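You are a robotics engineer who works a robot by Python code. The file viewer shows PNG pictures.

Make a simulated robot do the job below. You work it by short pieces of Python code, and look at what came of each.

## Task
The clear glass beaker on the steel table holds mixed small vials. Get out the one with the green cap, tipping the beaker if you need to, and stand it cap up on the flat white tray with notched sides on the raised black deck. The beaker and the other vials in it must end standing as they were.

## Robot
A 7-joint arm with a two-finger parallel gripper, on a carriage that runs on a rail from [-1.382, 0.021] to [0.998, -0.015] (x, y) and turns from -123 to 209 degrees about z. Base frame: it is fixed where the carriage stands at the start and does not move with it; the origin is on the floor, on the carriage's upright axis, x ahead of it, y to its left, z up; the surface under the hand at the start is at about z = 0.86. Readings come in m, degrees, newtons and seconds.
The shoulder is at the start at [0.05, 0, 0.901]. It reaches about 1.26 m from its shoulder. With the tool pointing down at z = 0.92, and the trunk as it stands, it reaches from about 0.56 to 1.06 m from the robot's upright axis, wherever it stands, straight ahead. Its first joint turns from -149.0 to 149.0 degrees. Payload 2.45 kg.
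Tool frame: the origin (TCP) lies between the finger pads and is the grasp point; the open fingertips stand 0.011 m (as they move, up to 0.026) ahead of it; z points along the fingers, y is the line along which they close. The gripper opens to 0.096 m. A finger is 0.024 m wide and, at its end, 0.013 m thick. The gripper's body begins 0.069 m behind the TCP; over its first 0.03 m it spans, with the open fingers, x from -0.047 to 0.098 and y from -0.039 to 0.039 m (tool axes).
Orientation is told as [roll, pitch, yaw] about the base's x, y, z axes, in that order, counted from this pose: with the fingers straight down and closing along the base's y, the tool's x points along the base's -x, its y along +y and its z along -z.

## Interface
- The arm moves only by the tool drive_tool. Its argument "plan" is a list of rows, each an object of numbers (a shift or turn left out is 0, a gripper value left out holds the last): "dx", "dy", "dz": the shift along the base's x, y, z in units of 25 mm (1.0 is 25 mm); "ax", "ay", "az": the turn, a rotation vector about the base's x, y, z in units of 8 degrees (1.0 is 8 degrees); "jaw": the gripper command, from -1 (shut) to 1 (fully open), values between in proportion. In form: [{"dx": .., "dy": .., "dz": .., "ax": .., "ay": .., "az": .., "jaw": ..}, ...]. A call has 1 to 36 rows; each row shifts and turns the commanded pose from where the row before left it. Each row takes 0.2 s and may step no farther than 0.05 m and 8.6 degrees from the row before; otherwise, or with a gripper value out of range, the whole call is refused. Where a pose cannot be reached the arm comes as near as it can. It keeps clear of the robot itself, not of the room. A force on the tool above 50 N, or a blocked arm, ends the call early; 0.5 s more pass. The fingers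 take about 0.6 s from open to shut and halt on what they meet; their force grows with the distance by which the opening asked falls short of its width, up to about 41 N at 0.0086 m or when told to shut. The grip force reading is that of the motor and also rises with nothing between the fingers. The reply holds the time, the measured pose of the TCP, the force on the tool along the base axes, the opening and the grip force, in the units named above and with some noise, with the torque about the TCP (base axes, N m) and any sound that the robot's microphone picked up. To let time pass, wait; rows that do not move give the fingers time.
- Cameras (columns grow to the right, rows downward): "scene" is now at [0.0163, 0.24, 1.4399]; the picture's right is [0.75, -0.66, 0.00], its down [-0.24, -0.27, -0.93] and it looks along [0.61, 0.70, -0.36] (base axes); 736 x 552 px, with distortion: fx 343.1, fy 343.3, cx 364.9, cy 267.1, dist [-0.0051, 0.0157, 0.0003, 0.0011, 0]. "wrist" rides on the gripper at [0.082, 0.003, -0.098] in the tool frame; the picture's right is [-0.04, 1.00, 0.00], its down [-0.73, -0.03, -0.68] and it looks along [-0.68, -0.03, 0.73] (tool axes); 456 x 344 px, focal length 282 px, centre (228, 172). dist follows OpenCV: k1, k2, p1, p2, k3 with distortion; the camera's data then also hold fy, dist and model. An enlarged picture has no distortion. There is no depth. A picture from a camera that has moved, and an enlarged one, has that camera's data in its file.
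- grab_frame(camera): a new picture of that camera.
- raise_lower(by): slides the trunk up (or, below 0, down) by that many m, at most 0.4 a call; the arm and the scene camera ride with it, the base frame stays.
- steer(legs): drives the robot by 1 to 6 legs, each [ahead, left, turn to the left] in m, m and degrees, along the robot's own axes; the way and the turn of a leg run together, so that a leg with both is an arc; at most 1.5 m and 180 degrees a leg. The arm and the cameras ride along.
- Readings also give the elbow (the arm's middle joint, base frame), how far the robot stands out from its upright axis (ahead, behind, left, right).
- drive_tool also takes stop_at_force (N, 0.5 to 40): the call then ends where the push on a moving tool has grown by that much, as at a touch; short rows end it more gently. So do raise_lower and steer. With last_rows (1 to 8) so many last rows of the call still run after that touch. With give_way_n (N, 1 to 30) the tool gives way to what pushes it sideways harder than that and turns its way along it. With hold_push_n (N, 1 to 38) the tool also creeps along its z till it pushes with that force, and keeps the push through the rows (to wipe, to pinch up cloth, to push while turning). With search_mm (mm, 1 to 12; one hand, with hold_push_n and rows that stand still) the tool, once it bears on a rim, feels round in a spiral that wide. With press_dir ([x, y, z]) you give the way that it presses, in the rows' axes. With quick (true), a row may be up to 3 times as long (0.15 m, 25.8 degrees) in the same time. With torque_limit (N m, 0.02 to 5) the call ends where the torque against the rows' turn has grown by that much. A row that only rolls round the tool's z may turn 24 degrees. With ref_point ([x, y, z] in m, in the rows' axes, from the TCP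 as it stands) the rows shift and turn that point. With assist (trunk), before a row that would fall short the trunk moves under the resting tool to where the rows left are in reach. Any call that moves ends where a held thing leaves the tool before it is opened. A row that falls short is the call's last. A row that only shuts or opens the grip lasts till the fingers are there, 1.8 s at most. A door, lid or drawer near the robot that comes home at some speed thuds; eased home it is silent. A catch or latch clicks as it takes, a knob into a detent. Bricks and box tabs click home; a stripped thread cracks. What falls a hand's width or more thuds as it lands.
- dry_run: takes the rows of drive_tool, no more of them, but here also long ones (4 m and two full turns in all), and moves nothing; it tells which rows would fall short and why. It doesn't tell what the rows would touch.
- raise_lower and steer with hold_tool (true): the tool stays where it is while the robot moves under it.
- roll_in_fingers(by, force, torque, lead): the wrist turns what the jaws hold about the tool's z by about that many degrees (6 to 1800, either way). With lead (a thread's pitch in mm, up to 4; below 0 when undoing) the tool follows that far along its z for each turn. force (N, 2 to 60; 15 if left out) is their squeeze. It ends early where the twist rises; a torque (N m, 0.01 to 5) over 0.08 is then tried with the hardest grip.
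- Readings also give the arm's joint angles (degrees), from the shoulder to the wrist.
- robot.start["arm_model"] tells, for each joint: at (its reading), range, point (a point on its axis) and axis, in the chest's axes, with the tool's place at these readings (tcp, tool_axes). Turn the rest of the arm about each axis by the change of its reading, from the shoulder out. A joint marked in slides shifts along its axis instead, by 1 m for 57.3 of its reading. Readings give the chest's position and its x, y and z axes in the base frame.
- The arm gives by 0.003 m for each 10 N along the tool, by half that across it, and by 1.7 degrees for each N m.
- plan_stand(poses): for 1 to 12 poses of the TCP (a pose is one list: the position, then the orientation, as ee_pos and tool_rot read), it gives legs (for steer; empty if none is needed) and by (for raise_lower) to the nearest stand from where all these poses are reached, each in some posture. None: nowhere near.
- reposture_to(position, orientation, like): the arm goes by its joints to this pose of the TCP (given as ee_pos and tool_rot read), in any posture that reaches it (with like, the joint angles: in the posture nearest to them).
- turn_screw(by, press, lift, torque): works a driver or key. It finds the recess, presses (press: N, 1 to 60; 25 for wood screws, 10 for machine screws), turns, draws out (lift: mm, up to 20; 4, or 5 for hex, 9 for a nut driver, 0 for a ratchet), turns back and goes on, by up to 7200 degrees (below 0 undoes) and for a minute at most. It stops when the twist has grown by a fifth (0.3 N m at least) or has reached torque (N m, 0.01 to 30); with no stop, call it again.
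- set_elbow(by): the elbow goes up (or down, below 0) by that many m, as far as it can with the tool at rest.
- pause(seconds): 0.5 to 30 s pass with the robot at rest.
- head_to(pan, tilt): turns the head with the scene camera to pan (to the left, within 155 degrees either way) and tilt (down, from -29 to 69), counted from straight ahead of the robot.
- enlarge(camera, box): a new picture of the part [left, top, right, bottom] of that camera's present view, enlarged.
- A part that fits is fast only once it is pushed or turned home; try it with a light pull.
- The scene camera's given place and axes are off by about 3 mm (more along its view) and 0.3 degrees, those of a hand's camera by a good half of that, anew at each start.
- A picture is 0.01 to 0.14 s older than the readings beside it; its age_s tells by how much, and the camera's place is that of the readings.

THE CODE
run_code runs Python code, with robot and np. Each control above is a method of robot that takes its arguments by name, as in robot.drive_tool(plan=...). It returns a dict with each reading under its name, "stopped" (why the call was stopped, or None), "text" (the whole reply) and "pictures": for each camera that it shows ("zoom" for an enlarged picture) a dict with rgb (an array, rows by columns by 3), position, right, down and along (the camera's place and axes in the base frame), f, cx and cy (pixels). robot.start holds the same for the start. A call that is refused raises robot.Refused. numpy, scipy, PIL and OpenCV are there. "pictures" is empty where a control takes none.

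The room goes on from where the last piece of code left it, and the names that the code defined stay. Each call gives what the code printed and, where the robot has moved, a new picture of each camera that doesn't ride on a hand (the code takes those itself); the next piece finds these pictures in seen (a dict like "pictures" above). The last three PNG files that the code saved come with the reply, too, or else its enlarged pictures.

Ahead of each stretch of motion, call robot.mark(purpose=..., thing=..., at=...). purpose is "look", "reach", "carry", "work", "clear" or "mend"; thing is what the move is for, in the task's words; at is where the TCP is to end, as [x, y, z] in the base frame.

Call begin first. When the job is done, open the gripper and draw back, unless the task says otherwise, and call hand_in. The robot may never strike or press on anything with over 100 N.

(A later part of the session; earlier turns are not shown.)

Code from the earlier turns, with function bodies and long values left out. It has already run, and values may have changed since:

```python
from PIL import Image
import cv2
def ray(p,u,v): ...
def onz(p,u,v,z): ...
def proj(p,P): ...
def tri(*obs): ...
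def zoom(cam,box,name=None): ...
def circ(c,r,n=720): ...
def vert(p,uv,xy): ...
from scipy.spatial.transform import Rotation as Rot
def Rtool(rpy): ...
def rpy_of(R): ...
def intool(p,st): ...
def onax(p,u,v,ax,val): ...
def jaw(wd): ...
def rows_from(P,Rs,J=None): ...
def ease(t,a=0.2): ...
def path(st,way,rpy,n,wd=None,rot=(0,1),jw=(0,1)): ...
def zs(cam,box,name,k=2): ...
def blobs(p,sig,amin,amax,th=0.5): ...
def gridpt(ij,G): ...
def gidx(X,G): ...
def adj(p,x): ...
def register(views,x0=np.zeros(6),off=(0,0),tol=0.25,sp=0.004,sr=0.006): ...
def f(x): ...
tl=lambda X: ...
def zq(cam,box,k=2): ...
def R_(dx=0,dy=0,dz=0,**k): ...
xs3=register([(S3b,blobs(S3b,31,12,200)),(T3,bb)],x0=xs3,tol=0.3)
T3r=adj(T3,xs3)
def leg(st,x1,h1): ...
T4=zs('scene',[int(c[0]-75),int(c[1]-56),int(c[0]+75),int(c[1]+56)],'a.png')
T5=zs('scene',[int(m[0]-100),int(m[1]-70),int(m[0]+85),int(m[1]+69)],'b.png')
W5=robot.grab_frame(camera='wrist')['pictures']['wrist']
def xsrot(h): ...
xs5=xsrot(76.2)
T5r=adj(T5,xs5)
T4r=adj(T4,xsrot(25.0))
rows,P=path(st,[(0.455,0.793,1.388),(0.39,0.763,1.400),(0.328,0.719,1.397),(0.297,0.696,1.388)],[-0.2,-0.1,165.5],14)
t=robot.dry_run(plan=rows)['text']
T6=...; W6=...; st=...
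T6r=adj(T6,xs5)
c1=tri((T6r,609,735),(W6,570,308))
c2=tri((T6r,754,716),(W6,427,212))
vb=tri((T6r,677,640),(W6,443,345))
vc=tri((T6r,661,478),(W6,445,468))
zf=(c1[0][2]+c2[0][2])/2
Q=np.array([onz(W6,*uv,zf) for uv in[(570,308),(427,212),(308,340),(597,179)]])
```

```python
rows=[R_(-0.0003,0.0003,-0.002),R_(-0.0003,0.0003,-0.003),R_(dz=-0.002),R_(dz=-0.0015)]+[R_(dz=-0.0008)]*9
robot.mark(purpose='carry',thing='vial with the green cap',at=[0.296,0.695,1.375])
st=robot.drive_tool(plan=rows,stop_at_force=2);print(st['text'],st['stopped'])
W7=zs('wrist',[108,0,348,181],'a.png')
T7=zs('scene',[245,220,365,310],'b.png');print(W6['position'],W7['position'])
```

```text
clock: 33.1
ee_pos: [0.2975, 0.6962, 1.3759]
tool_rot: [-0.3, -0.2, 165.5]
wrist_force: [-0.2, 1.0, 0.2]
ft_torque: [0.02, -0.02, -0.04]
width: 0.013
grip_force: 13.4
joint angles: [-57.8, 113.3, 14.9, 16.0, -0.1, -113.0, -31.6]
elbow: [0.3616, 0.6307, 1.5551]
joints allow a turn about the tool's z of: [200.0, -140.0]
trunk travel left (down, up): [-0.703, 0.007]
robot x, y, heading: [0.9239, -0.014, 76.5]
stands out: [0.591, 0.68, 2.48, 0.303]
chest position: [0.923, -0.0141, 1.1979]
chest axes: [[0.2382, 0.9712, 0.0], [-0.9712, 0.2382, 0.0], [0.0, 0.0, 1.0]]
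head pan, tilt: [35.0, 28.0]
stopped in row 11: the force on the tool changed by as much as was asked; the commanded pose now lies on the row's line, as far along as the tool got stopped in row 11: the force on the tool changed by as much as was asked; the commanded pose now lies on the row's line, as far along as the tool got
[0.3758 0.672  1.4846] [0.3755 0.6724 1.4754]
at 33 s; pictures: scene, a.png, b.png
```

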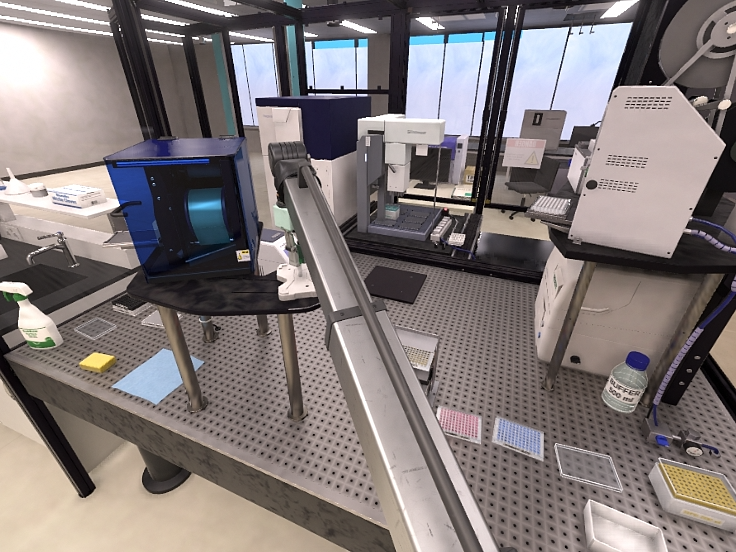

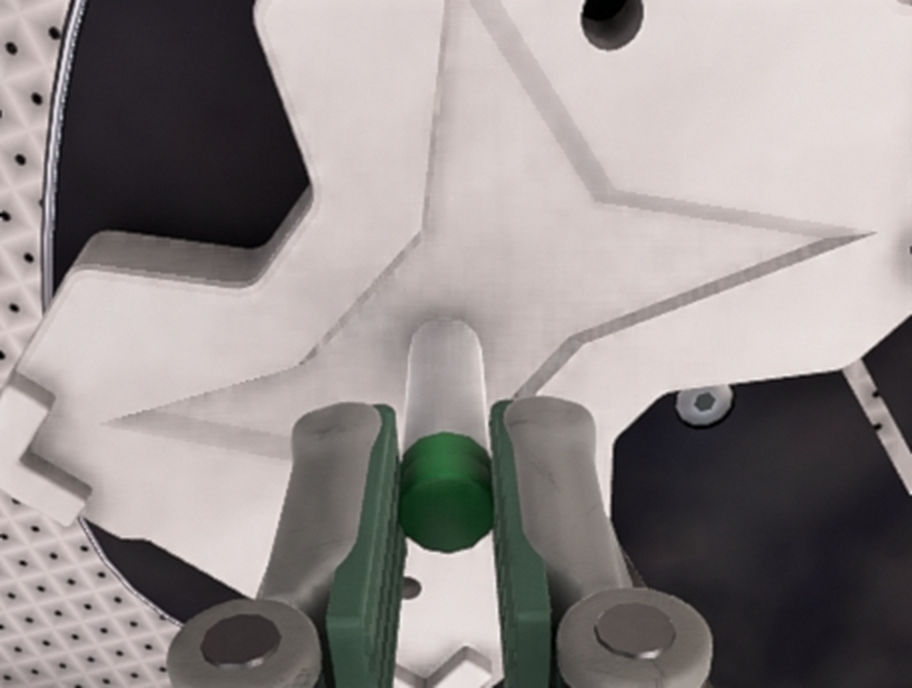

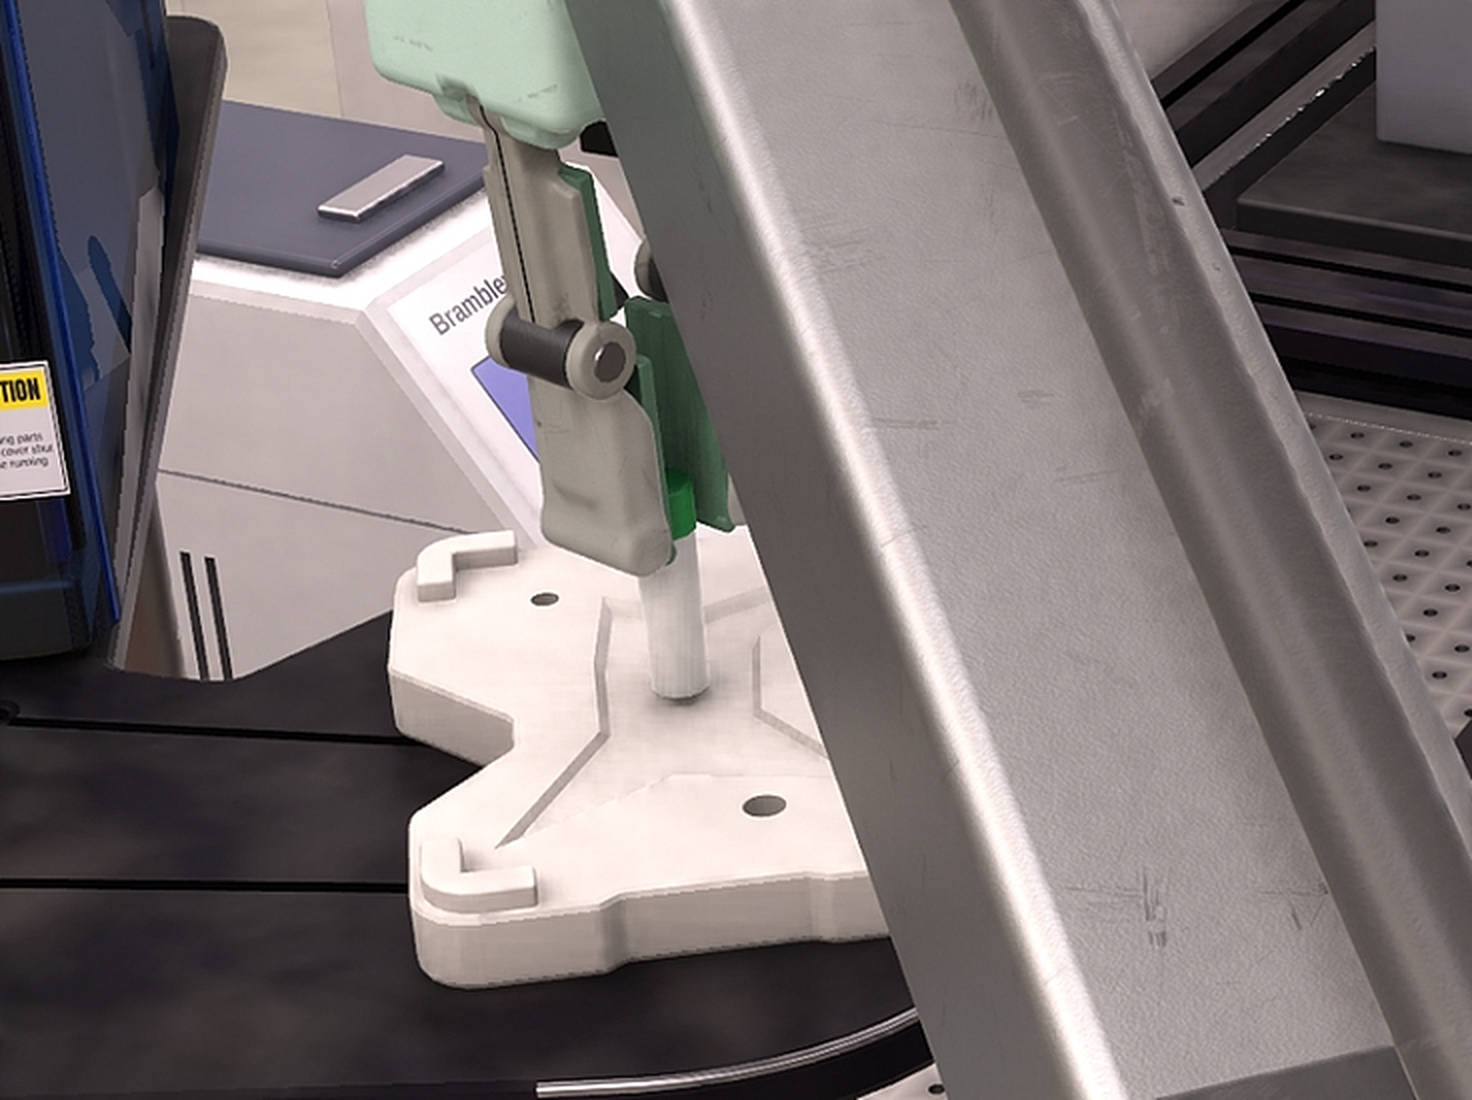

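```python
st=robot.pause(seconds=0.6);print(st['text'])
T7r=adj(T7,xs5)
print('vial bottom',tri((T7r,680,688),(W7,443,345)),'floor',tri((T7r,609,735),(W7,574,338)),tri((T7r,754,716),(W7,425,235)),'top',tri((T7r,765,805),(W7,612,19)),tri((T7r,545,599),(W7,408,588)))
```

```text
clock: 33.7
ee_pos: [0.2959, 0.6967, 1.3767]
tool_rot: [-0.3, -0.2, 165.5]
wrist_force: [-0.7, -0.8, 0.7]
mean force: [-0.06, 0.0, -0.31]
ft_torque: [-0.02, 0.02, -0.01]
width: 0.013
grip_force: 13.9
joint angles: [-57.8, 113.2, 14.9, 16.1, -0.2, -112.9, -31.6]
elbow: [0.3625, 0.628, 1.5552]
trunk travel left (down, up): [-0.703, 0.007]
robot x, y, heading: [0.9239, -0.014, 76.5]
stands out: [0.591, 0.68, 2.48, 0.303]
chest position: [0.923, -0.0141, 1.1979]
chest axes: [[0.2382, 0.9712, 0.0], [-0.9712, 0.2382, 0.0], [0.0, 0.0, 1.0]]
head pan, tilt: [35.0, 28.0]
vial bottom (array([0.2985, 0.6986, 1.3154]), [0.0, 0.0]) floor (array([0.2938, 0.6783, 1.3147]), [0.0006, 0.0006]) (array([0.316 , 0.6963, 1.3139]), [0.0005, 0.0005]) top (array([0.3369, 0.6639, 1.316 ]), [0.0006, 0.0006]) (array([0.2536, 0.7197, 1.3167]), [0.0005, 0.0005])
at 34 s; pictures: scene
```

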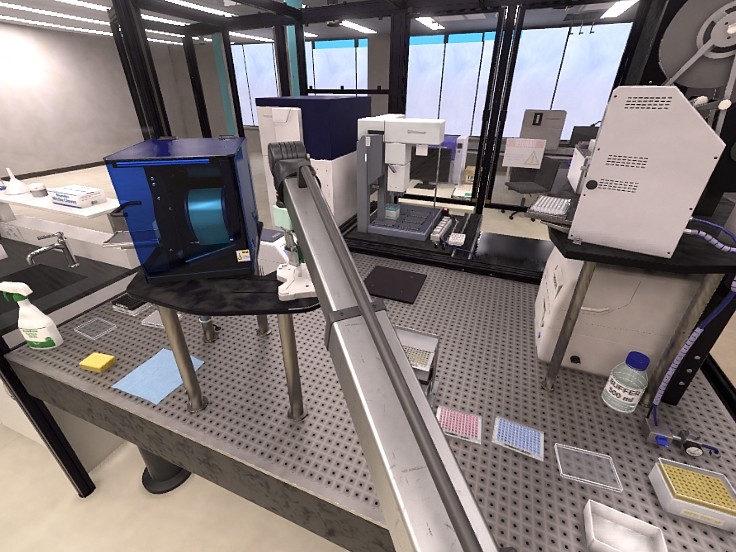

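```python
robot.mark(purpose='carry',thing='vial with the green cap',at=[0.296,0.696,1.3755])
st=robot.drive_tool(plan=[R_(dz=-0.0004),R_(dz=-0.0004),R_(),R_(),R_()]);print(st['text'],st['stopped'])
T8=zs('scene',[245,220,365,310],'b.png')
```

```text
clock: 34.8
ee_pos: [0.2963, 0.6966, 1.3767]
tool_rot: [-0.3, -0.2, 165.5]
wrist_force: [-0.7, 0.1, 2.4]
mean force: [-0.28, 0.33, 2.24]
ft_torque: [0.02, 0.0, 0.05]
width: 0.013
grip_force: 13.7
joint angles: [-57.8, 113.2, 14.9, 16.1, -0.2, -112.9, -31.6]
elbow: [0.3625, 0.628, 1.5552]
joints allow a turn about the tool's z of: [200.0, -140.0]
trunk travel left (down, up): [-0.703, 0.007]
robot x, y, heading: [0.9239, -0.014, 76.5]
stands out: [0.591, 0.68, 2.48, 0.303]
chest position: [0.9243, -0.0142, 1.1982]
chest axes: [[0.2382, 0.9712, 0.0001], [-0.9712, 0.2382, 0.0001], [0.0001, -0.0001, 1.0]]
head pan, tilt: [35.0, 28.0] None
at 35 s; pictures: scene, b.png
```

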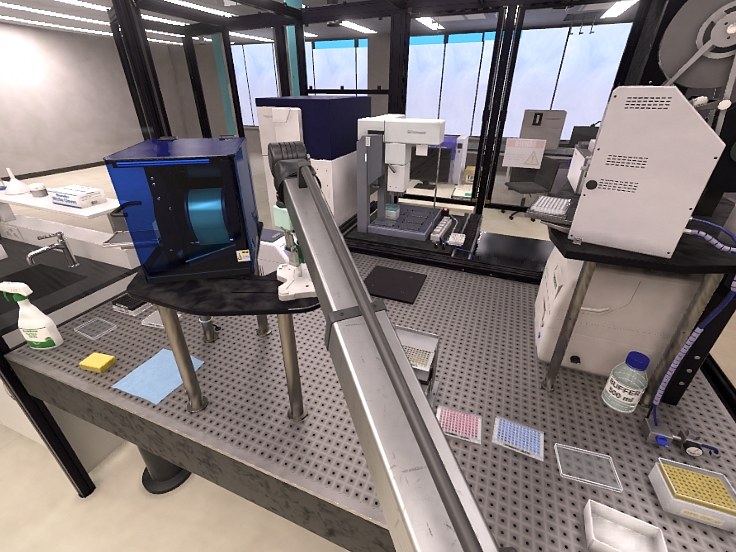

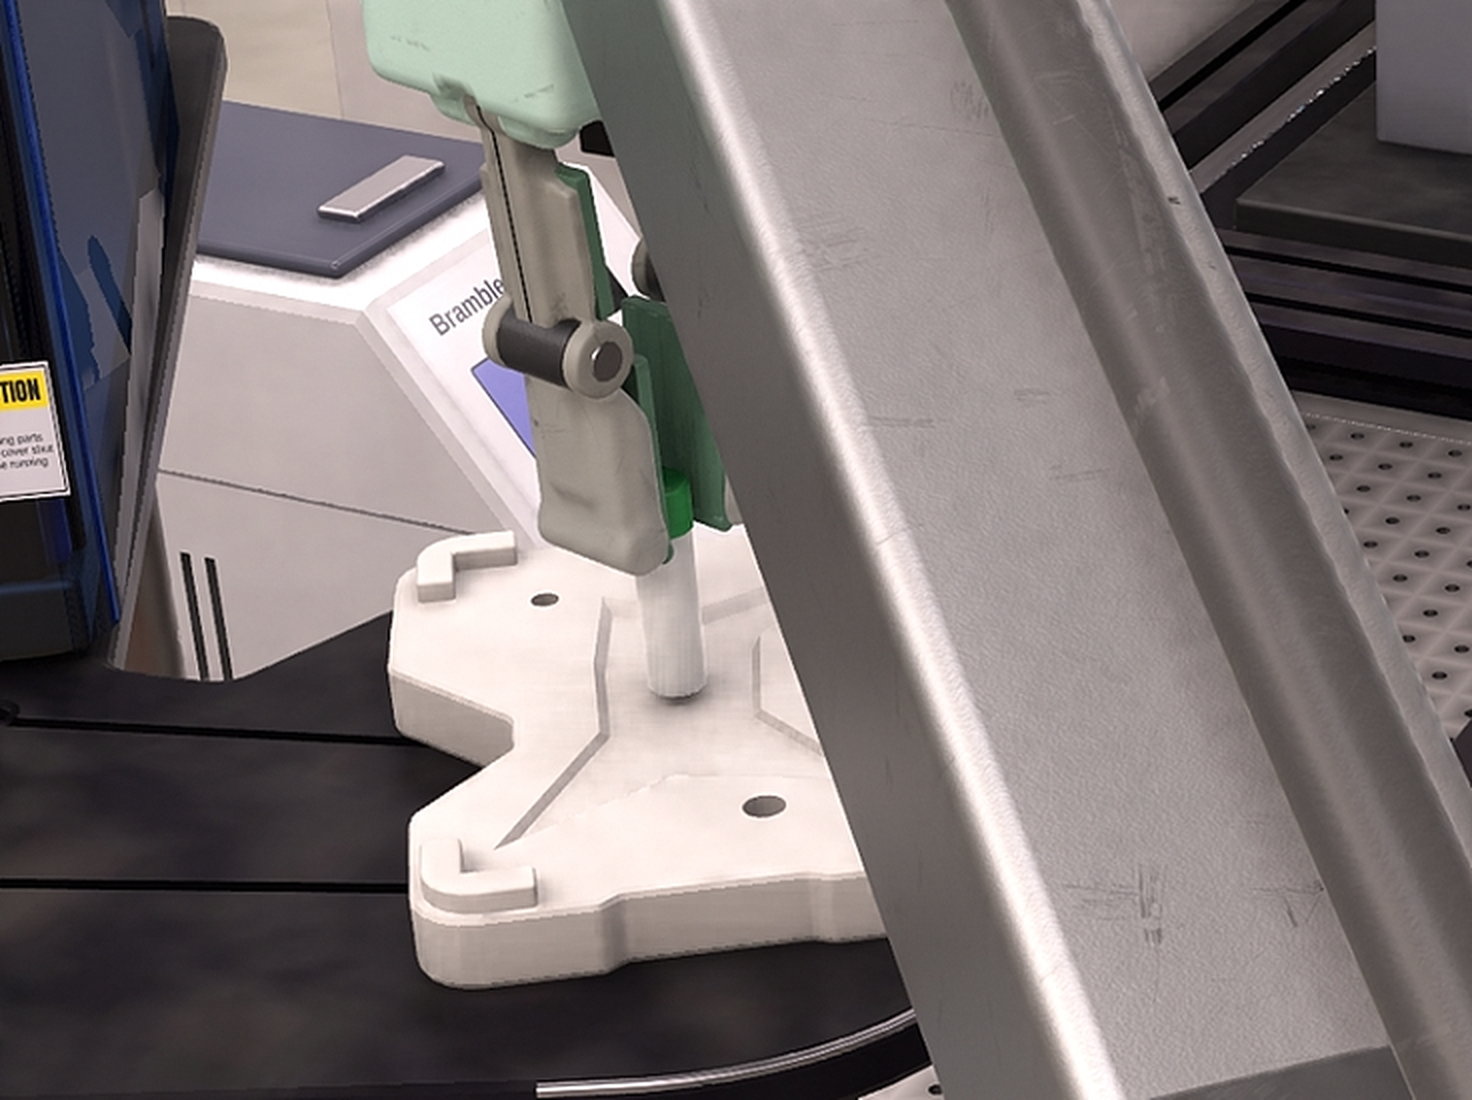

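```python
robot.mark(purpose='clear',thing='vial with the green cap',at=[0.296,0.6966,1.376])
st=robot.drive_tool(plan=[dict(jaw=jaw(0.017)),dict(jaw=jaw(0.026))]);print(st['text'],st['stopped'])
W9=zs('wrist',[108,0,348,181],'a.png')
T9=zs('scene',[245,220,365,310],'b.png')
```

```text
clock: 35.8
ee_pos: [0.297, 0.6952, 1.3758]
tool_rot: [-0.3, -0.2, 165.5]
wrist_force: [-0.5, 0.0, 0.1]
mean force: [0.05, 0.09, 0.75]
ft_torque: [-0.01, 0.0, -0.02]
width: 0.0266
grip_force: 0.0
joint angles: [-57.8, 113.2, 14.9, 16.0, -0.2, -112.9, -31.6]
elbow: [0.3608, 0.629, 1.5517]
joints allow a turn about the tool's z of: [200.0, -140.0]
trunk travel left (down, up): [-0.703, 0.007]
robot x, y, heading: [0.9239, -0.014, 76.5]
stands out: [0.591, 0.68, 2.48, 0.303]
chest position: [0.9241, -0.0141, 1.1981]
chest axes: [[0.2382, 0.9712, 0.0], [-0.9712, 0.2382, 0.0], [0.0, 0.0, 1.0]]
head pan, tilt: [35.0, 28.0] None
at 36 s; pictures: scene, a.png, b.png
```

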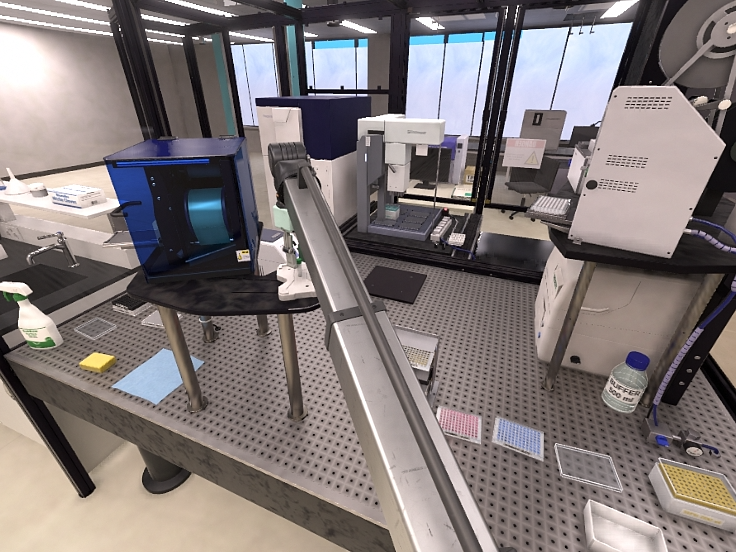

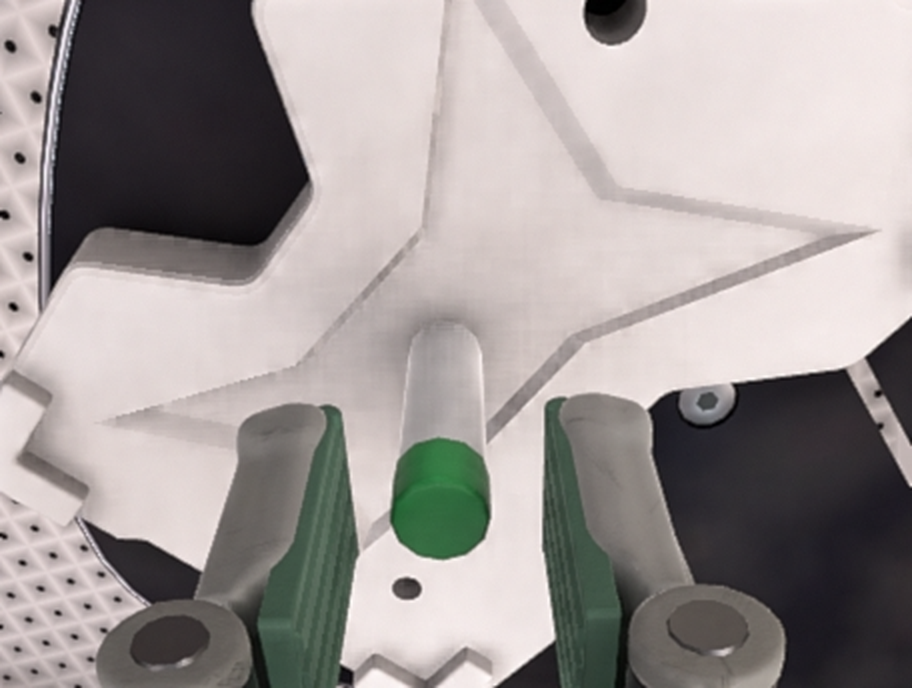

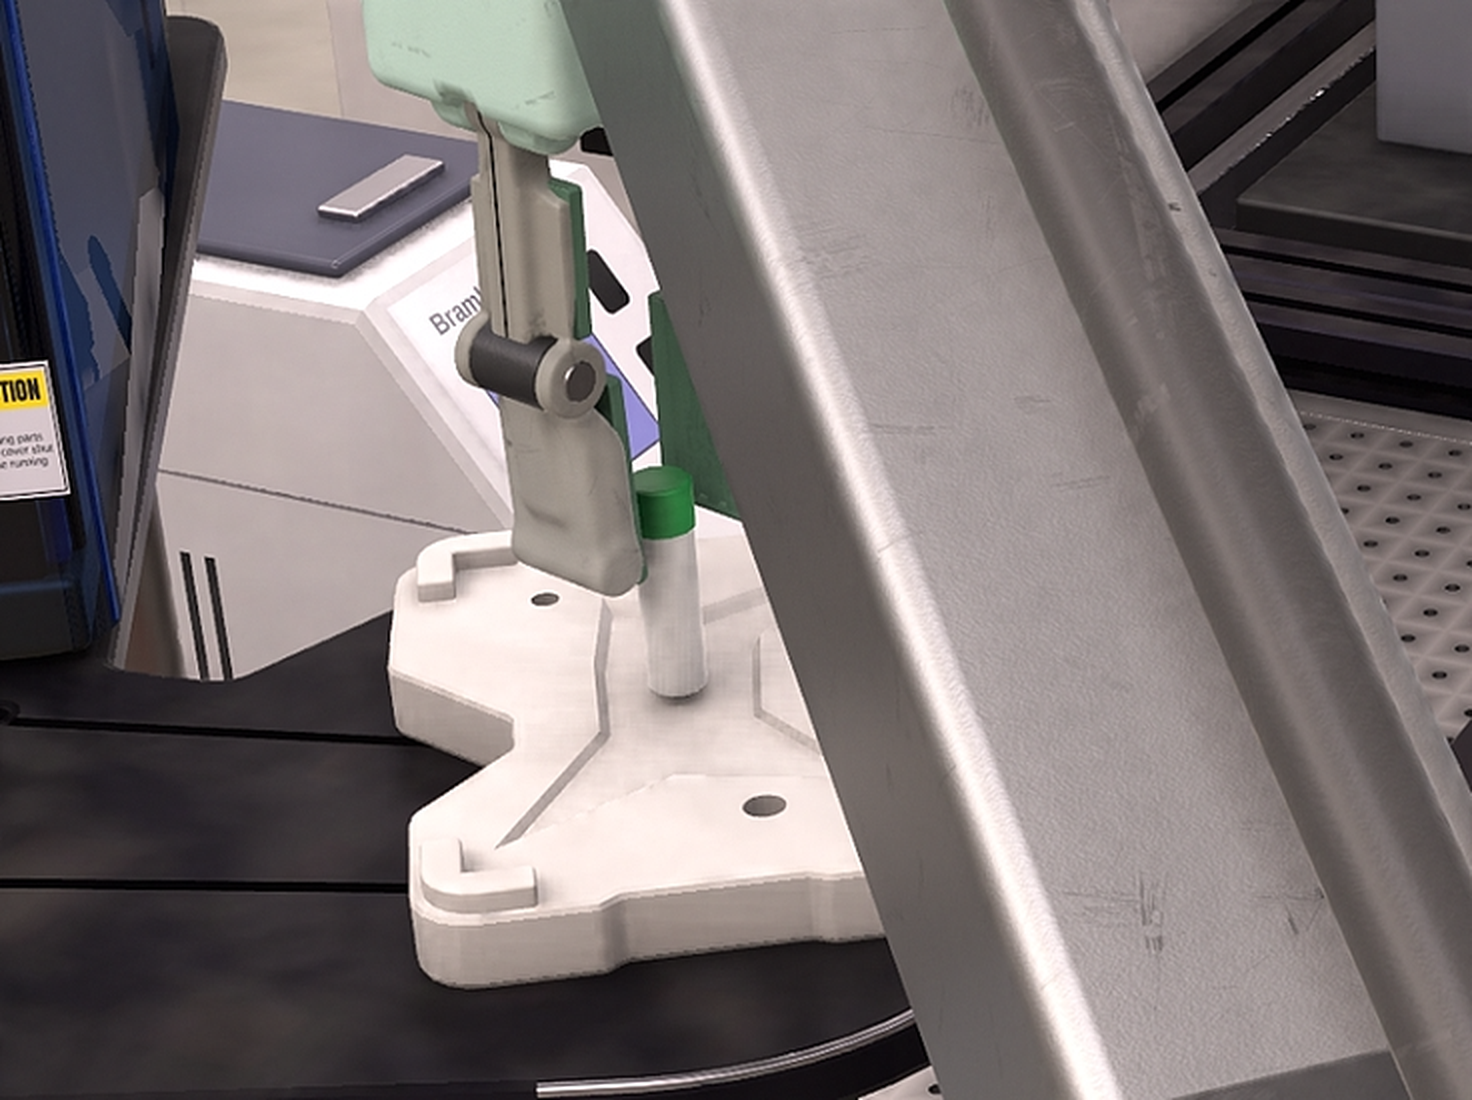

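```python
up=[R_(dz=0.004,jaw=jaw(0.045)),R_(dz=0.008,jaw=jaw(0.07)),R_(dz=0.008,jaw=1),R_(dz=0.005)]
s_=dict(st);s_['ee_pos']=list(np.array(st['ee_pos'])+[0,0,0.025])
rows,P=path(s_,[(0.41,0.775,1.403),(0.54,0.845,1.40)],st['tool_rot'],11)
t=robot.dry_run(plan=up+rows)['text'];print(t)
if t.startswith('every'):
    robot.mark(purpose='clear',thing='vial with the green cap',at=[0.54,0.845,1.40])
    st=robot.drive_tool(plan=up+rows);print(st['text'],st['stopped'])
    TA=zs('scene',[245,225,365,315],'a.png')
    BA=zs('scene',[375,420,505,518],'b.png')
    print(proj(adj(BA,xs5),[[0.6884,0.6333,0.9091],[0.6877,0.5895,0.9091],[0.6879,0.6114,0.9544]]))
```

```text
every row is in reach
clock: 39.5
ee_pos: [0.5419, 0.8458, 1.4005]
tool_rot: [-0.3, -0.2, 165.6]
wrist_force: [-0.7, 0.1, 0.0]
ft_torque: [-0.04, -0.01, 0.0]
width: 0.0962
grip_force: 0.1
joint angles: [-39.7, 114.9, 14.7, 15.8, 0.0, -114.5, -49.6]
elbow: [0.5804, 0.7618, 1.5743]
joints allow a turn about the tool's z of: [220.0, -120.0]
trunk travel left (down, up): [-0.703, 0.007]
robot x, y, heading: [0.9239, -0.014, 76.5]
stands out: [0.813, 0.68, 2.48, 0.303]
chest position: [0.9241, -0.0141, 1.1981]
chest axes: [[0.2382, 0.9712, 0.0], [-0.9712, 0.2382, 0.0], [0.0, 0.0, 1.0]]
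head pan, tilt: [35.0, 28.0] None
[[722.5796 446.6985]
 [680.995  632.5006]
 [722.7203 404.9419]]
at 39 s; pictures: scene, a.png, b.png
```

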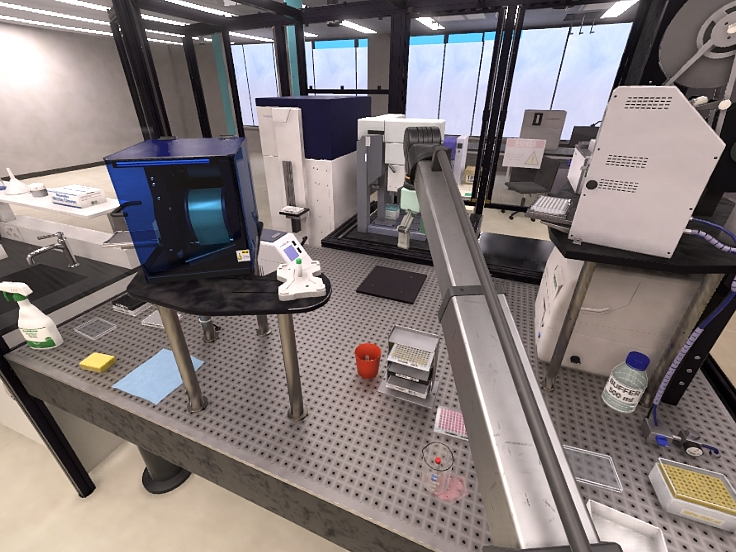

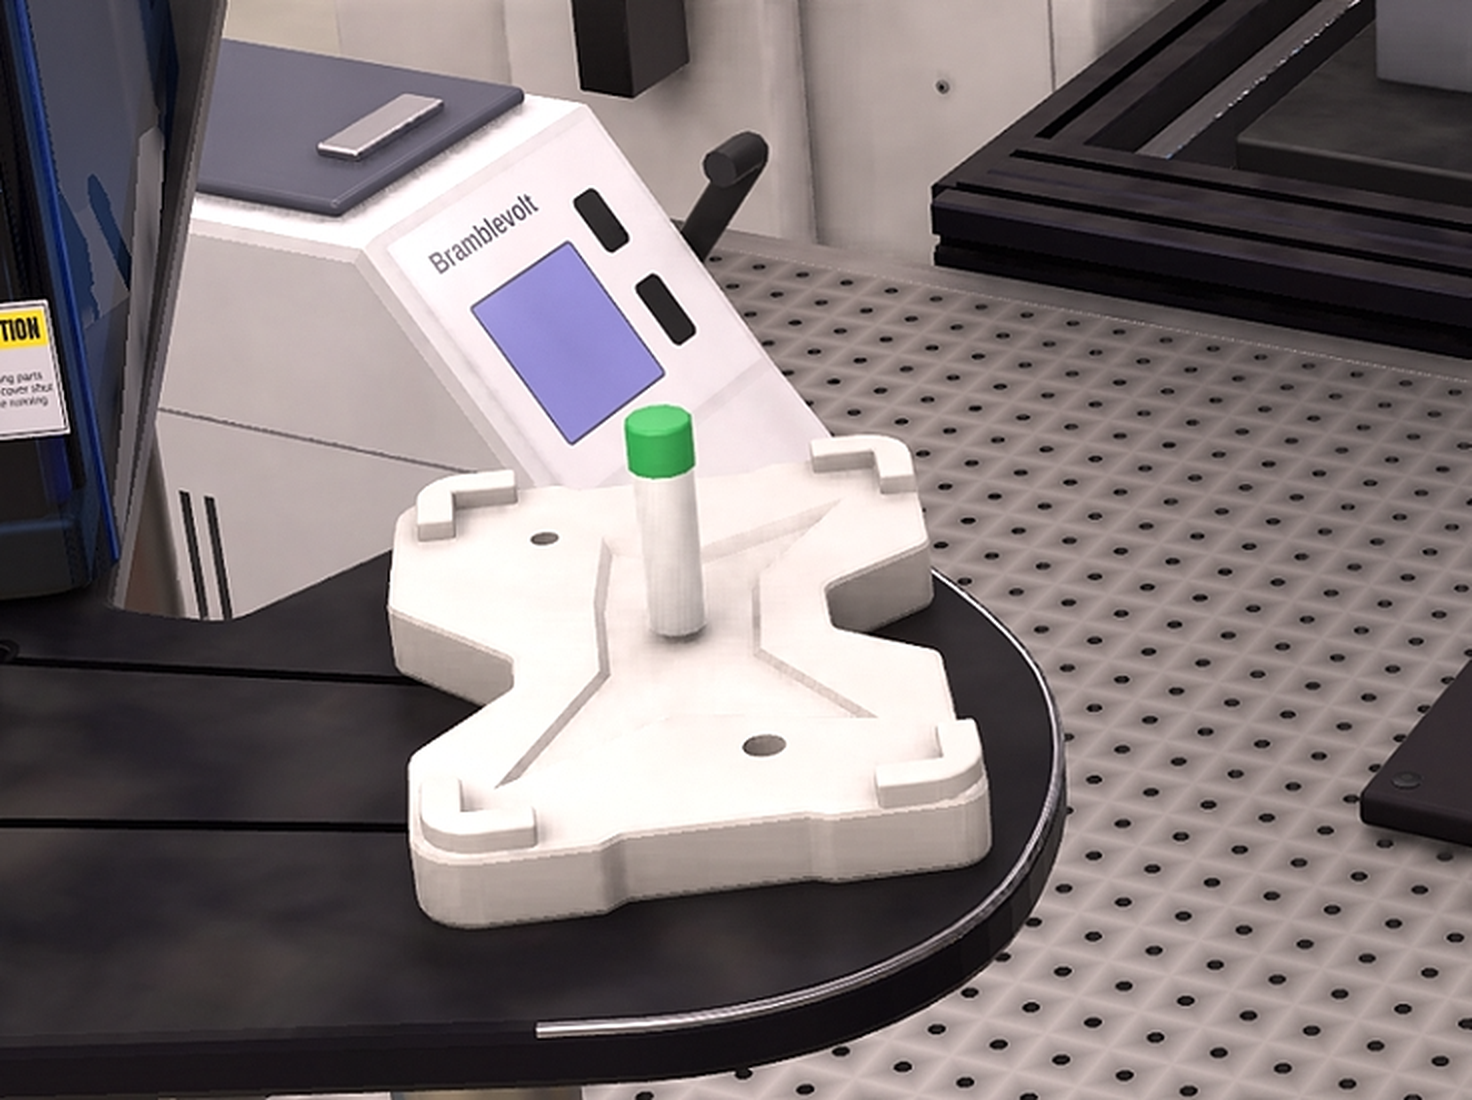

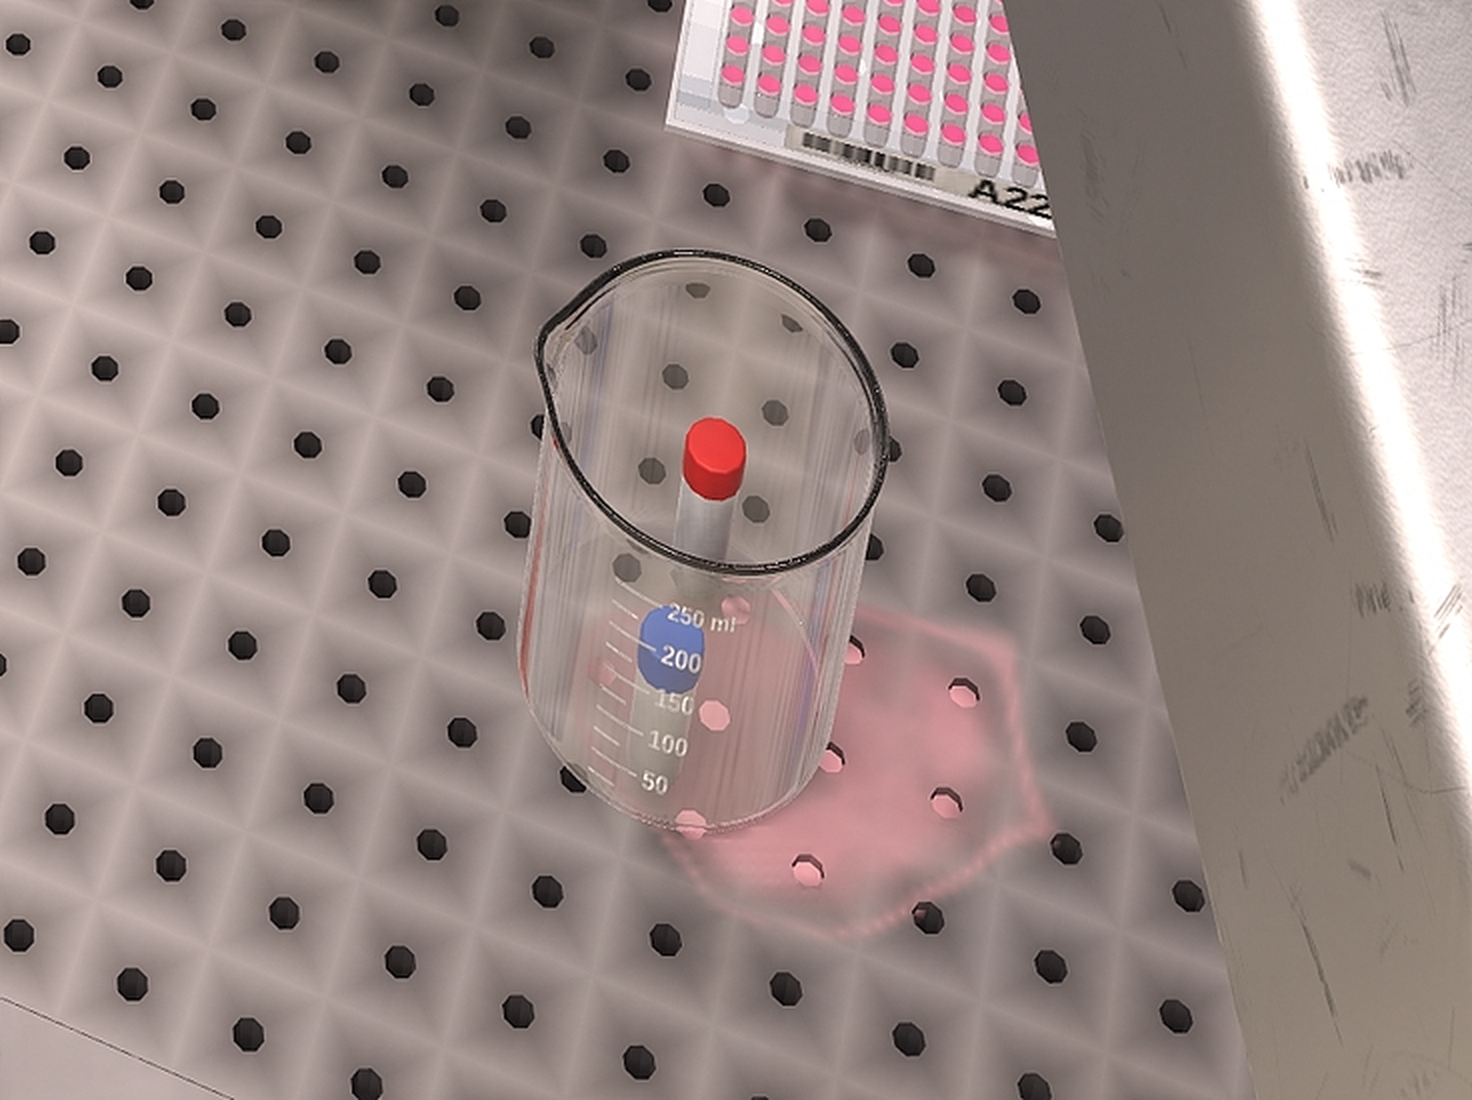

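Request:
hand_in()

```text
Handed in.
```

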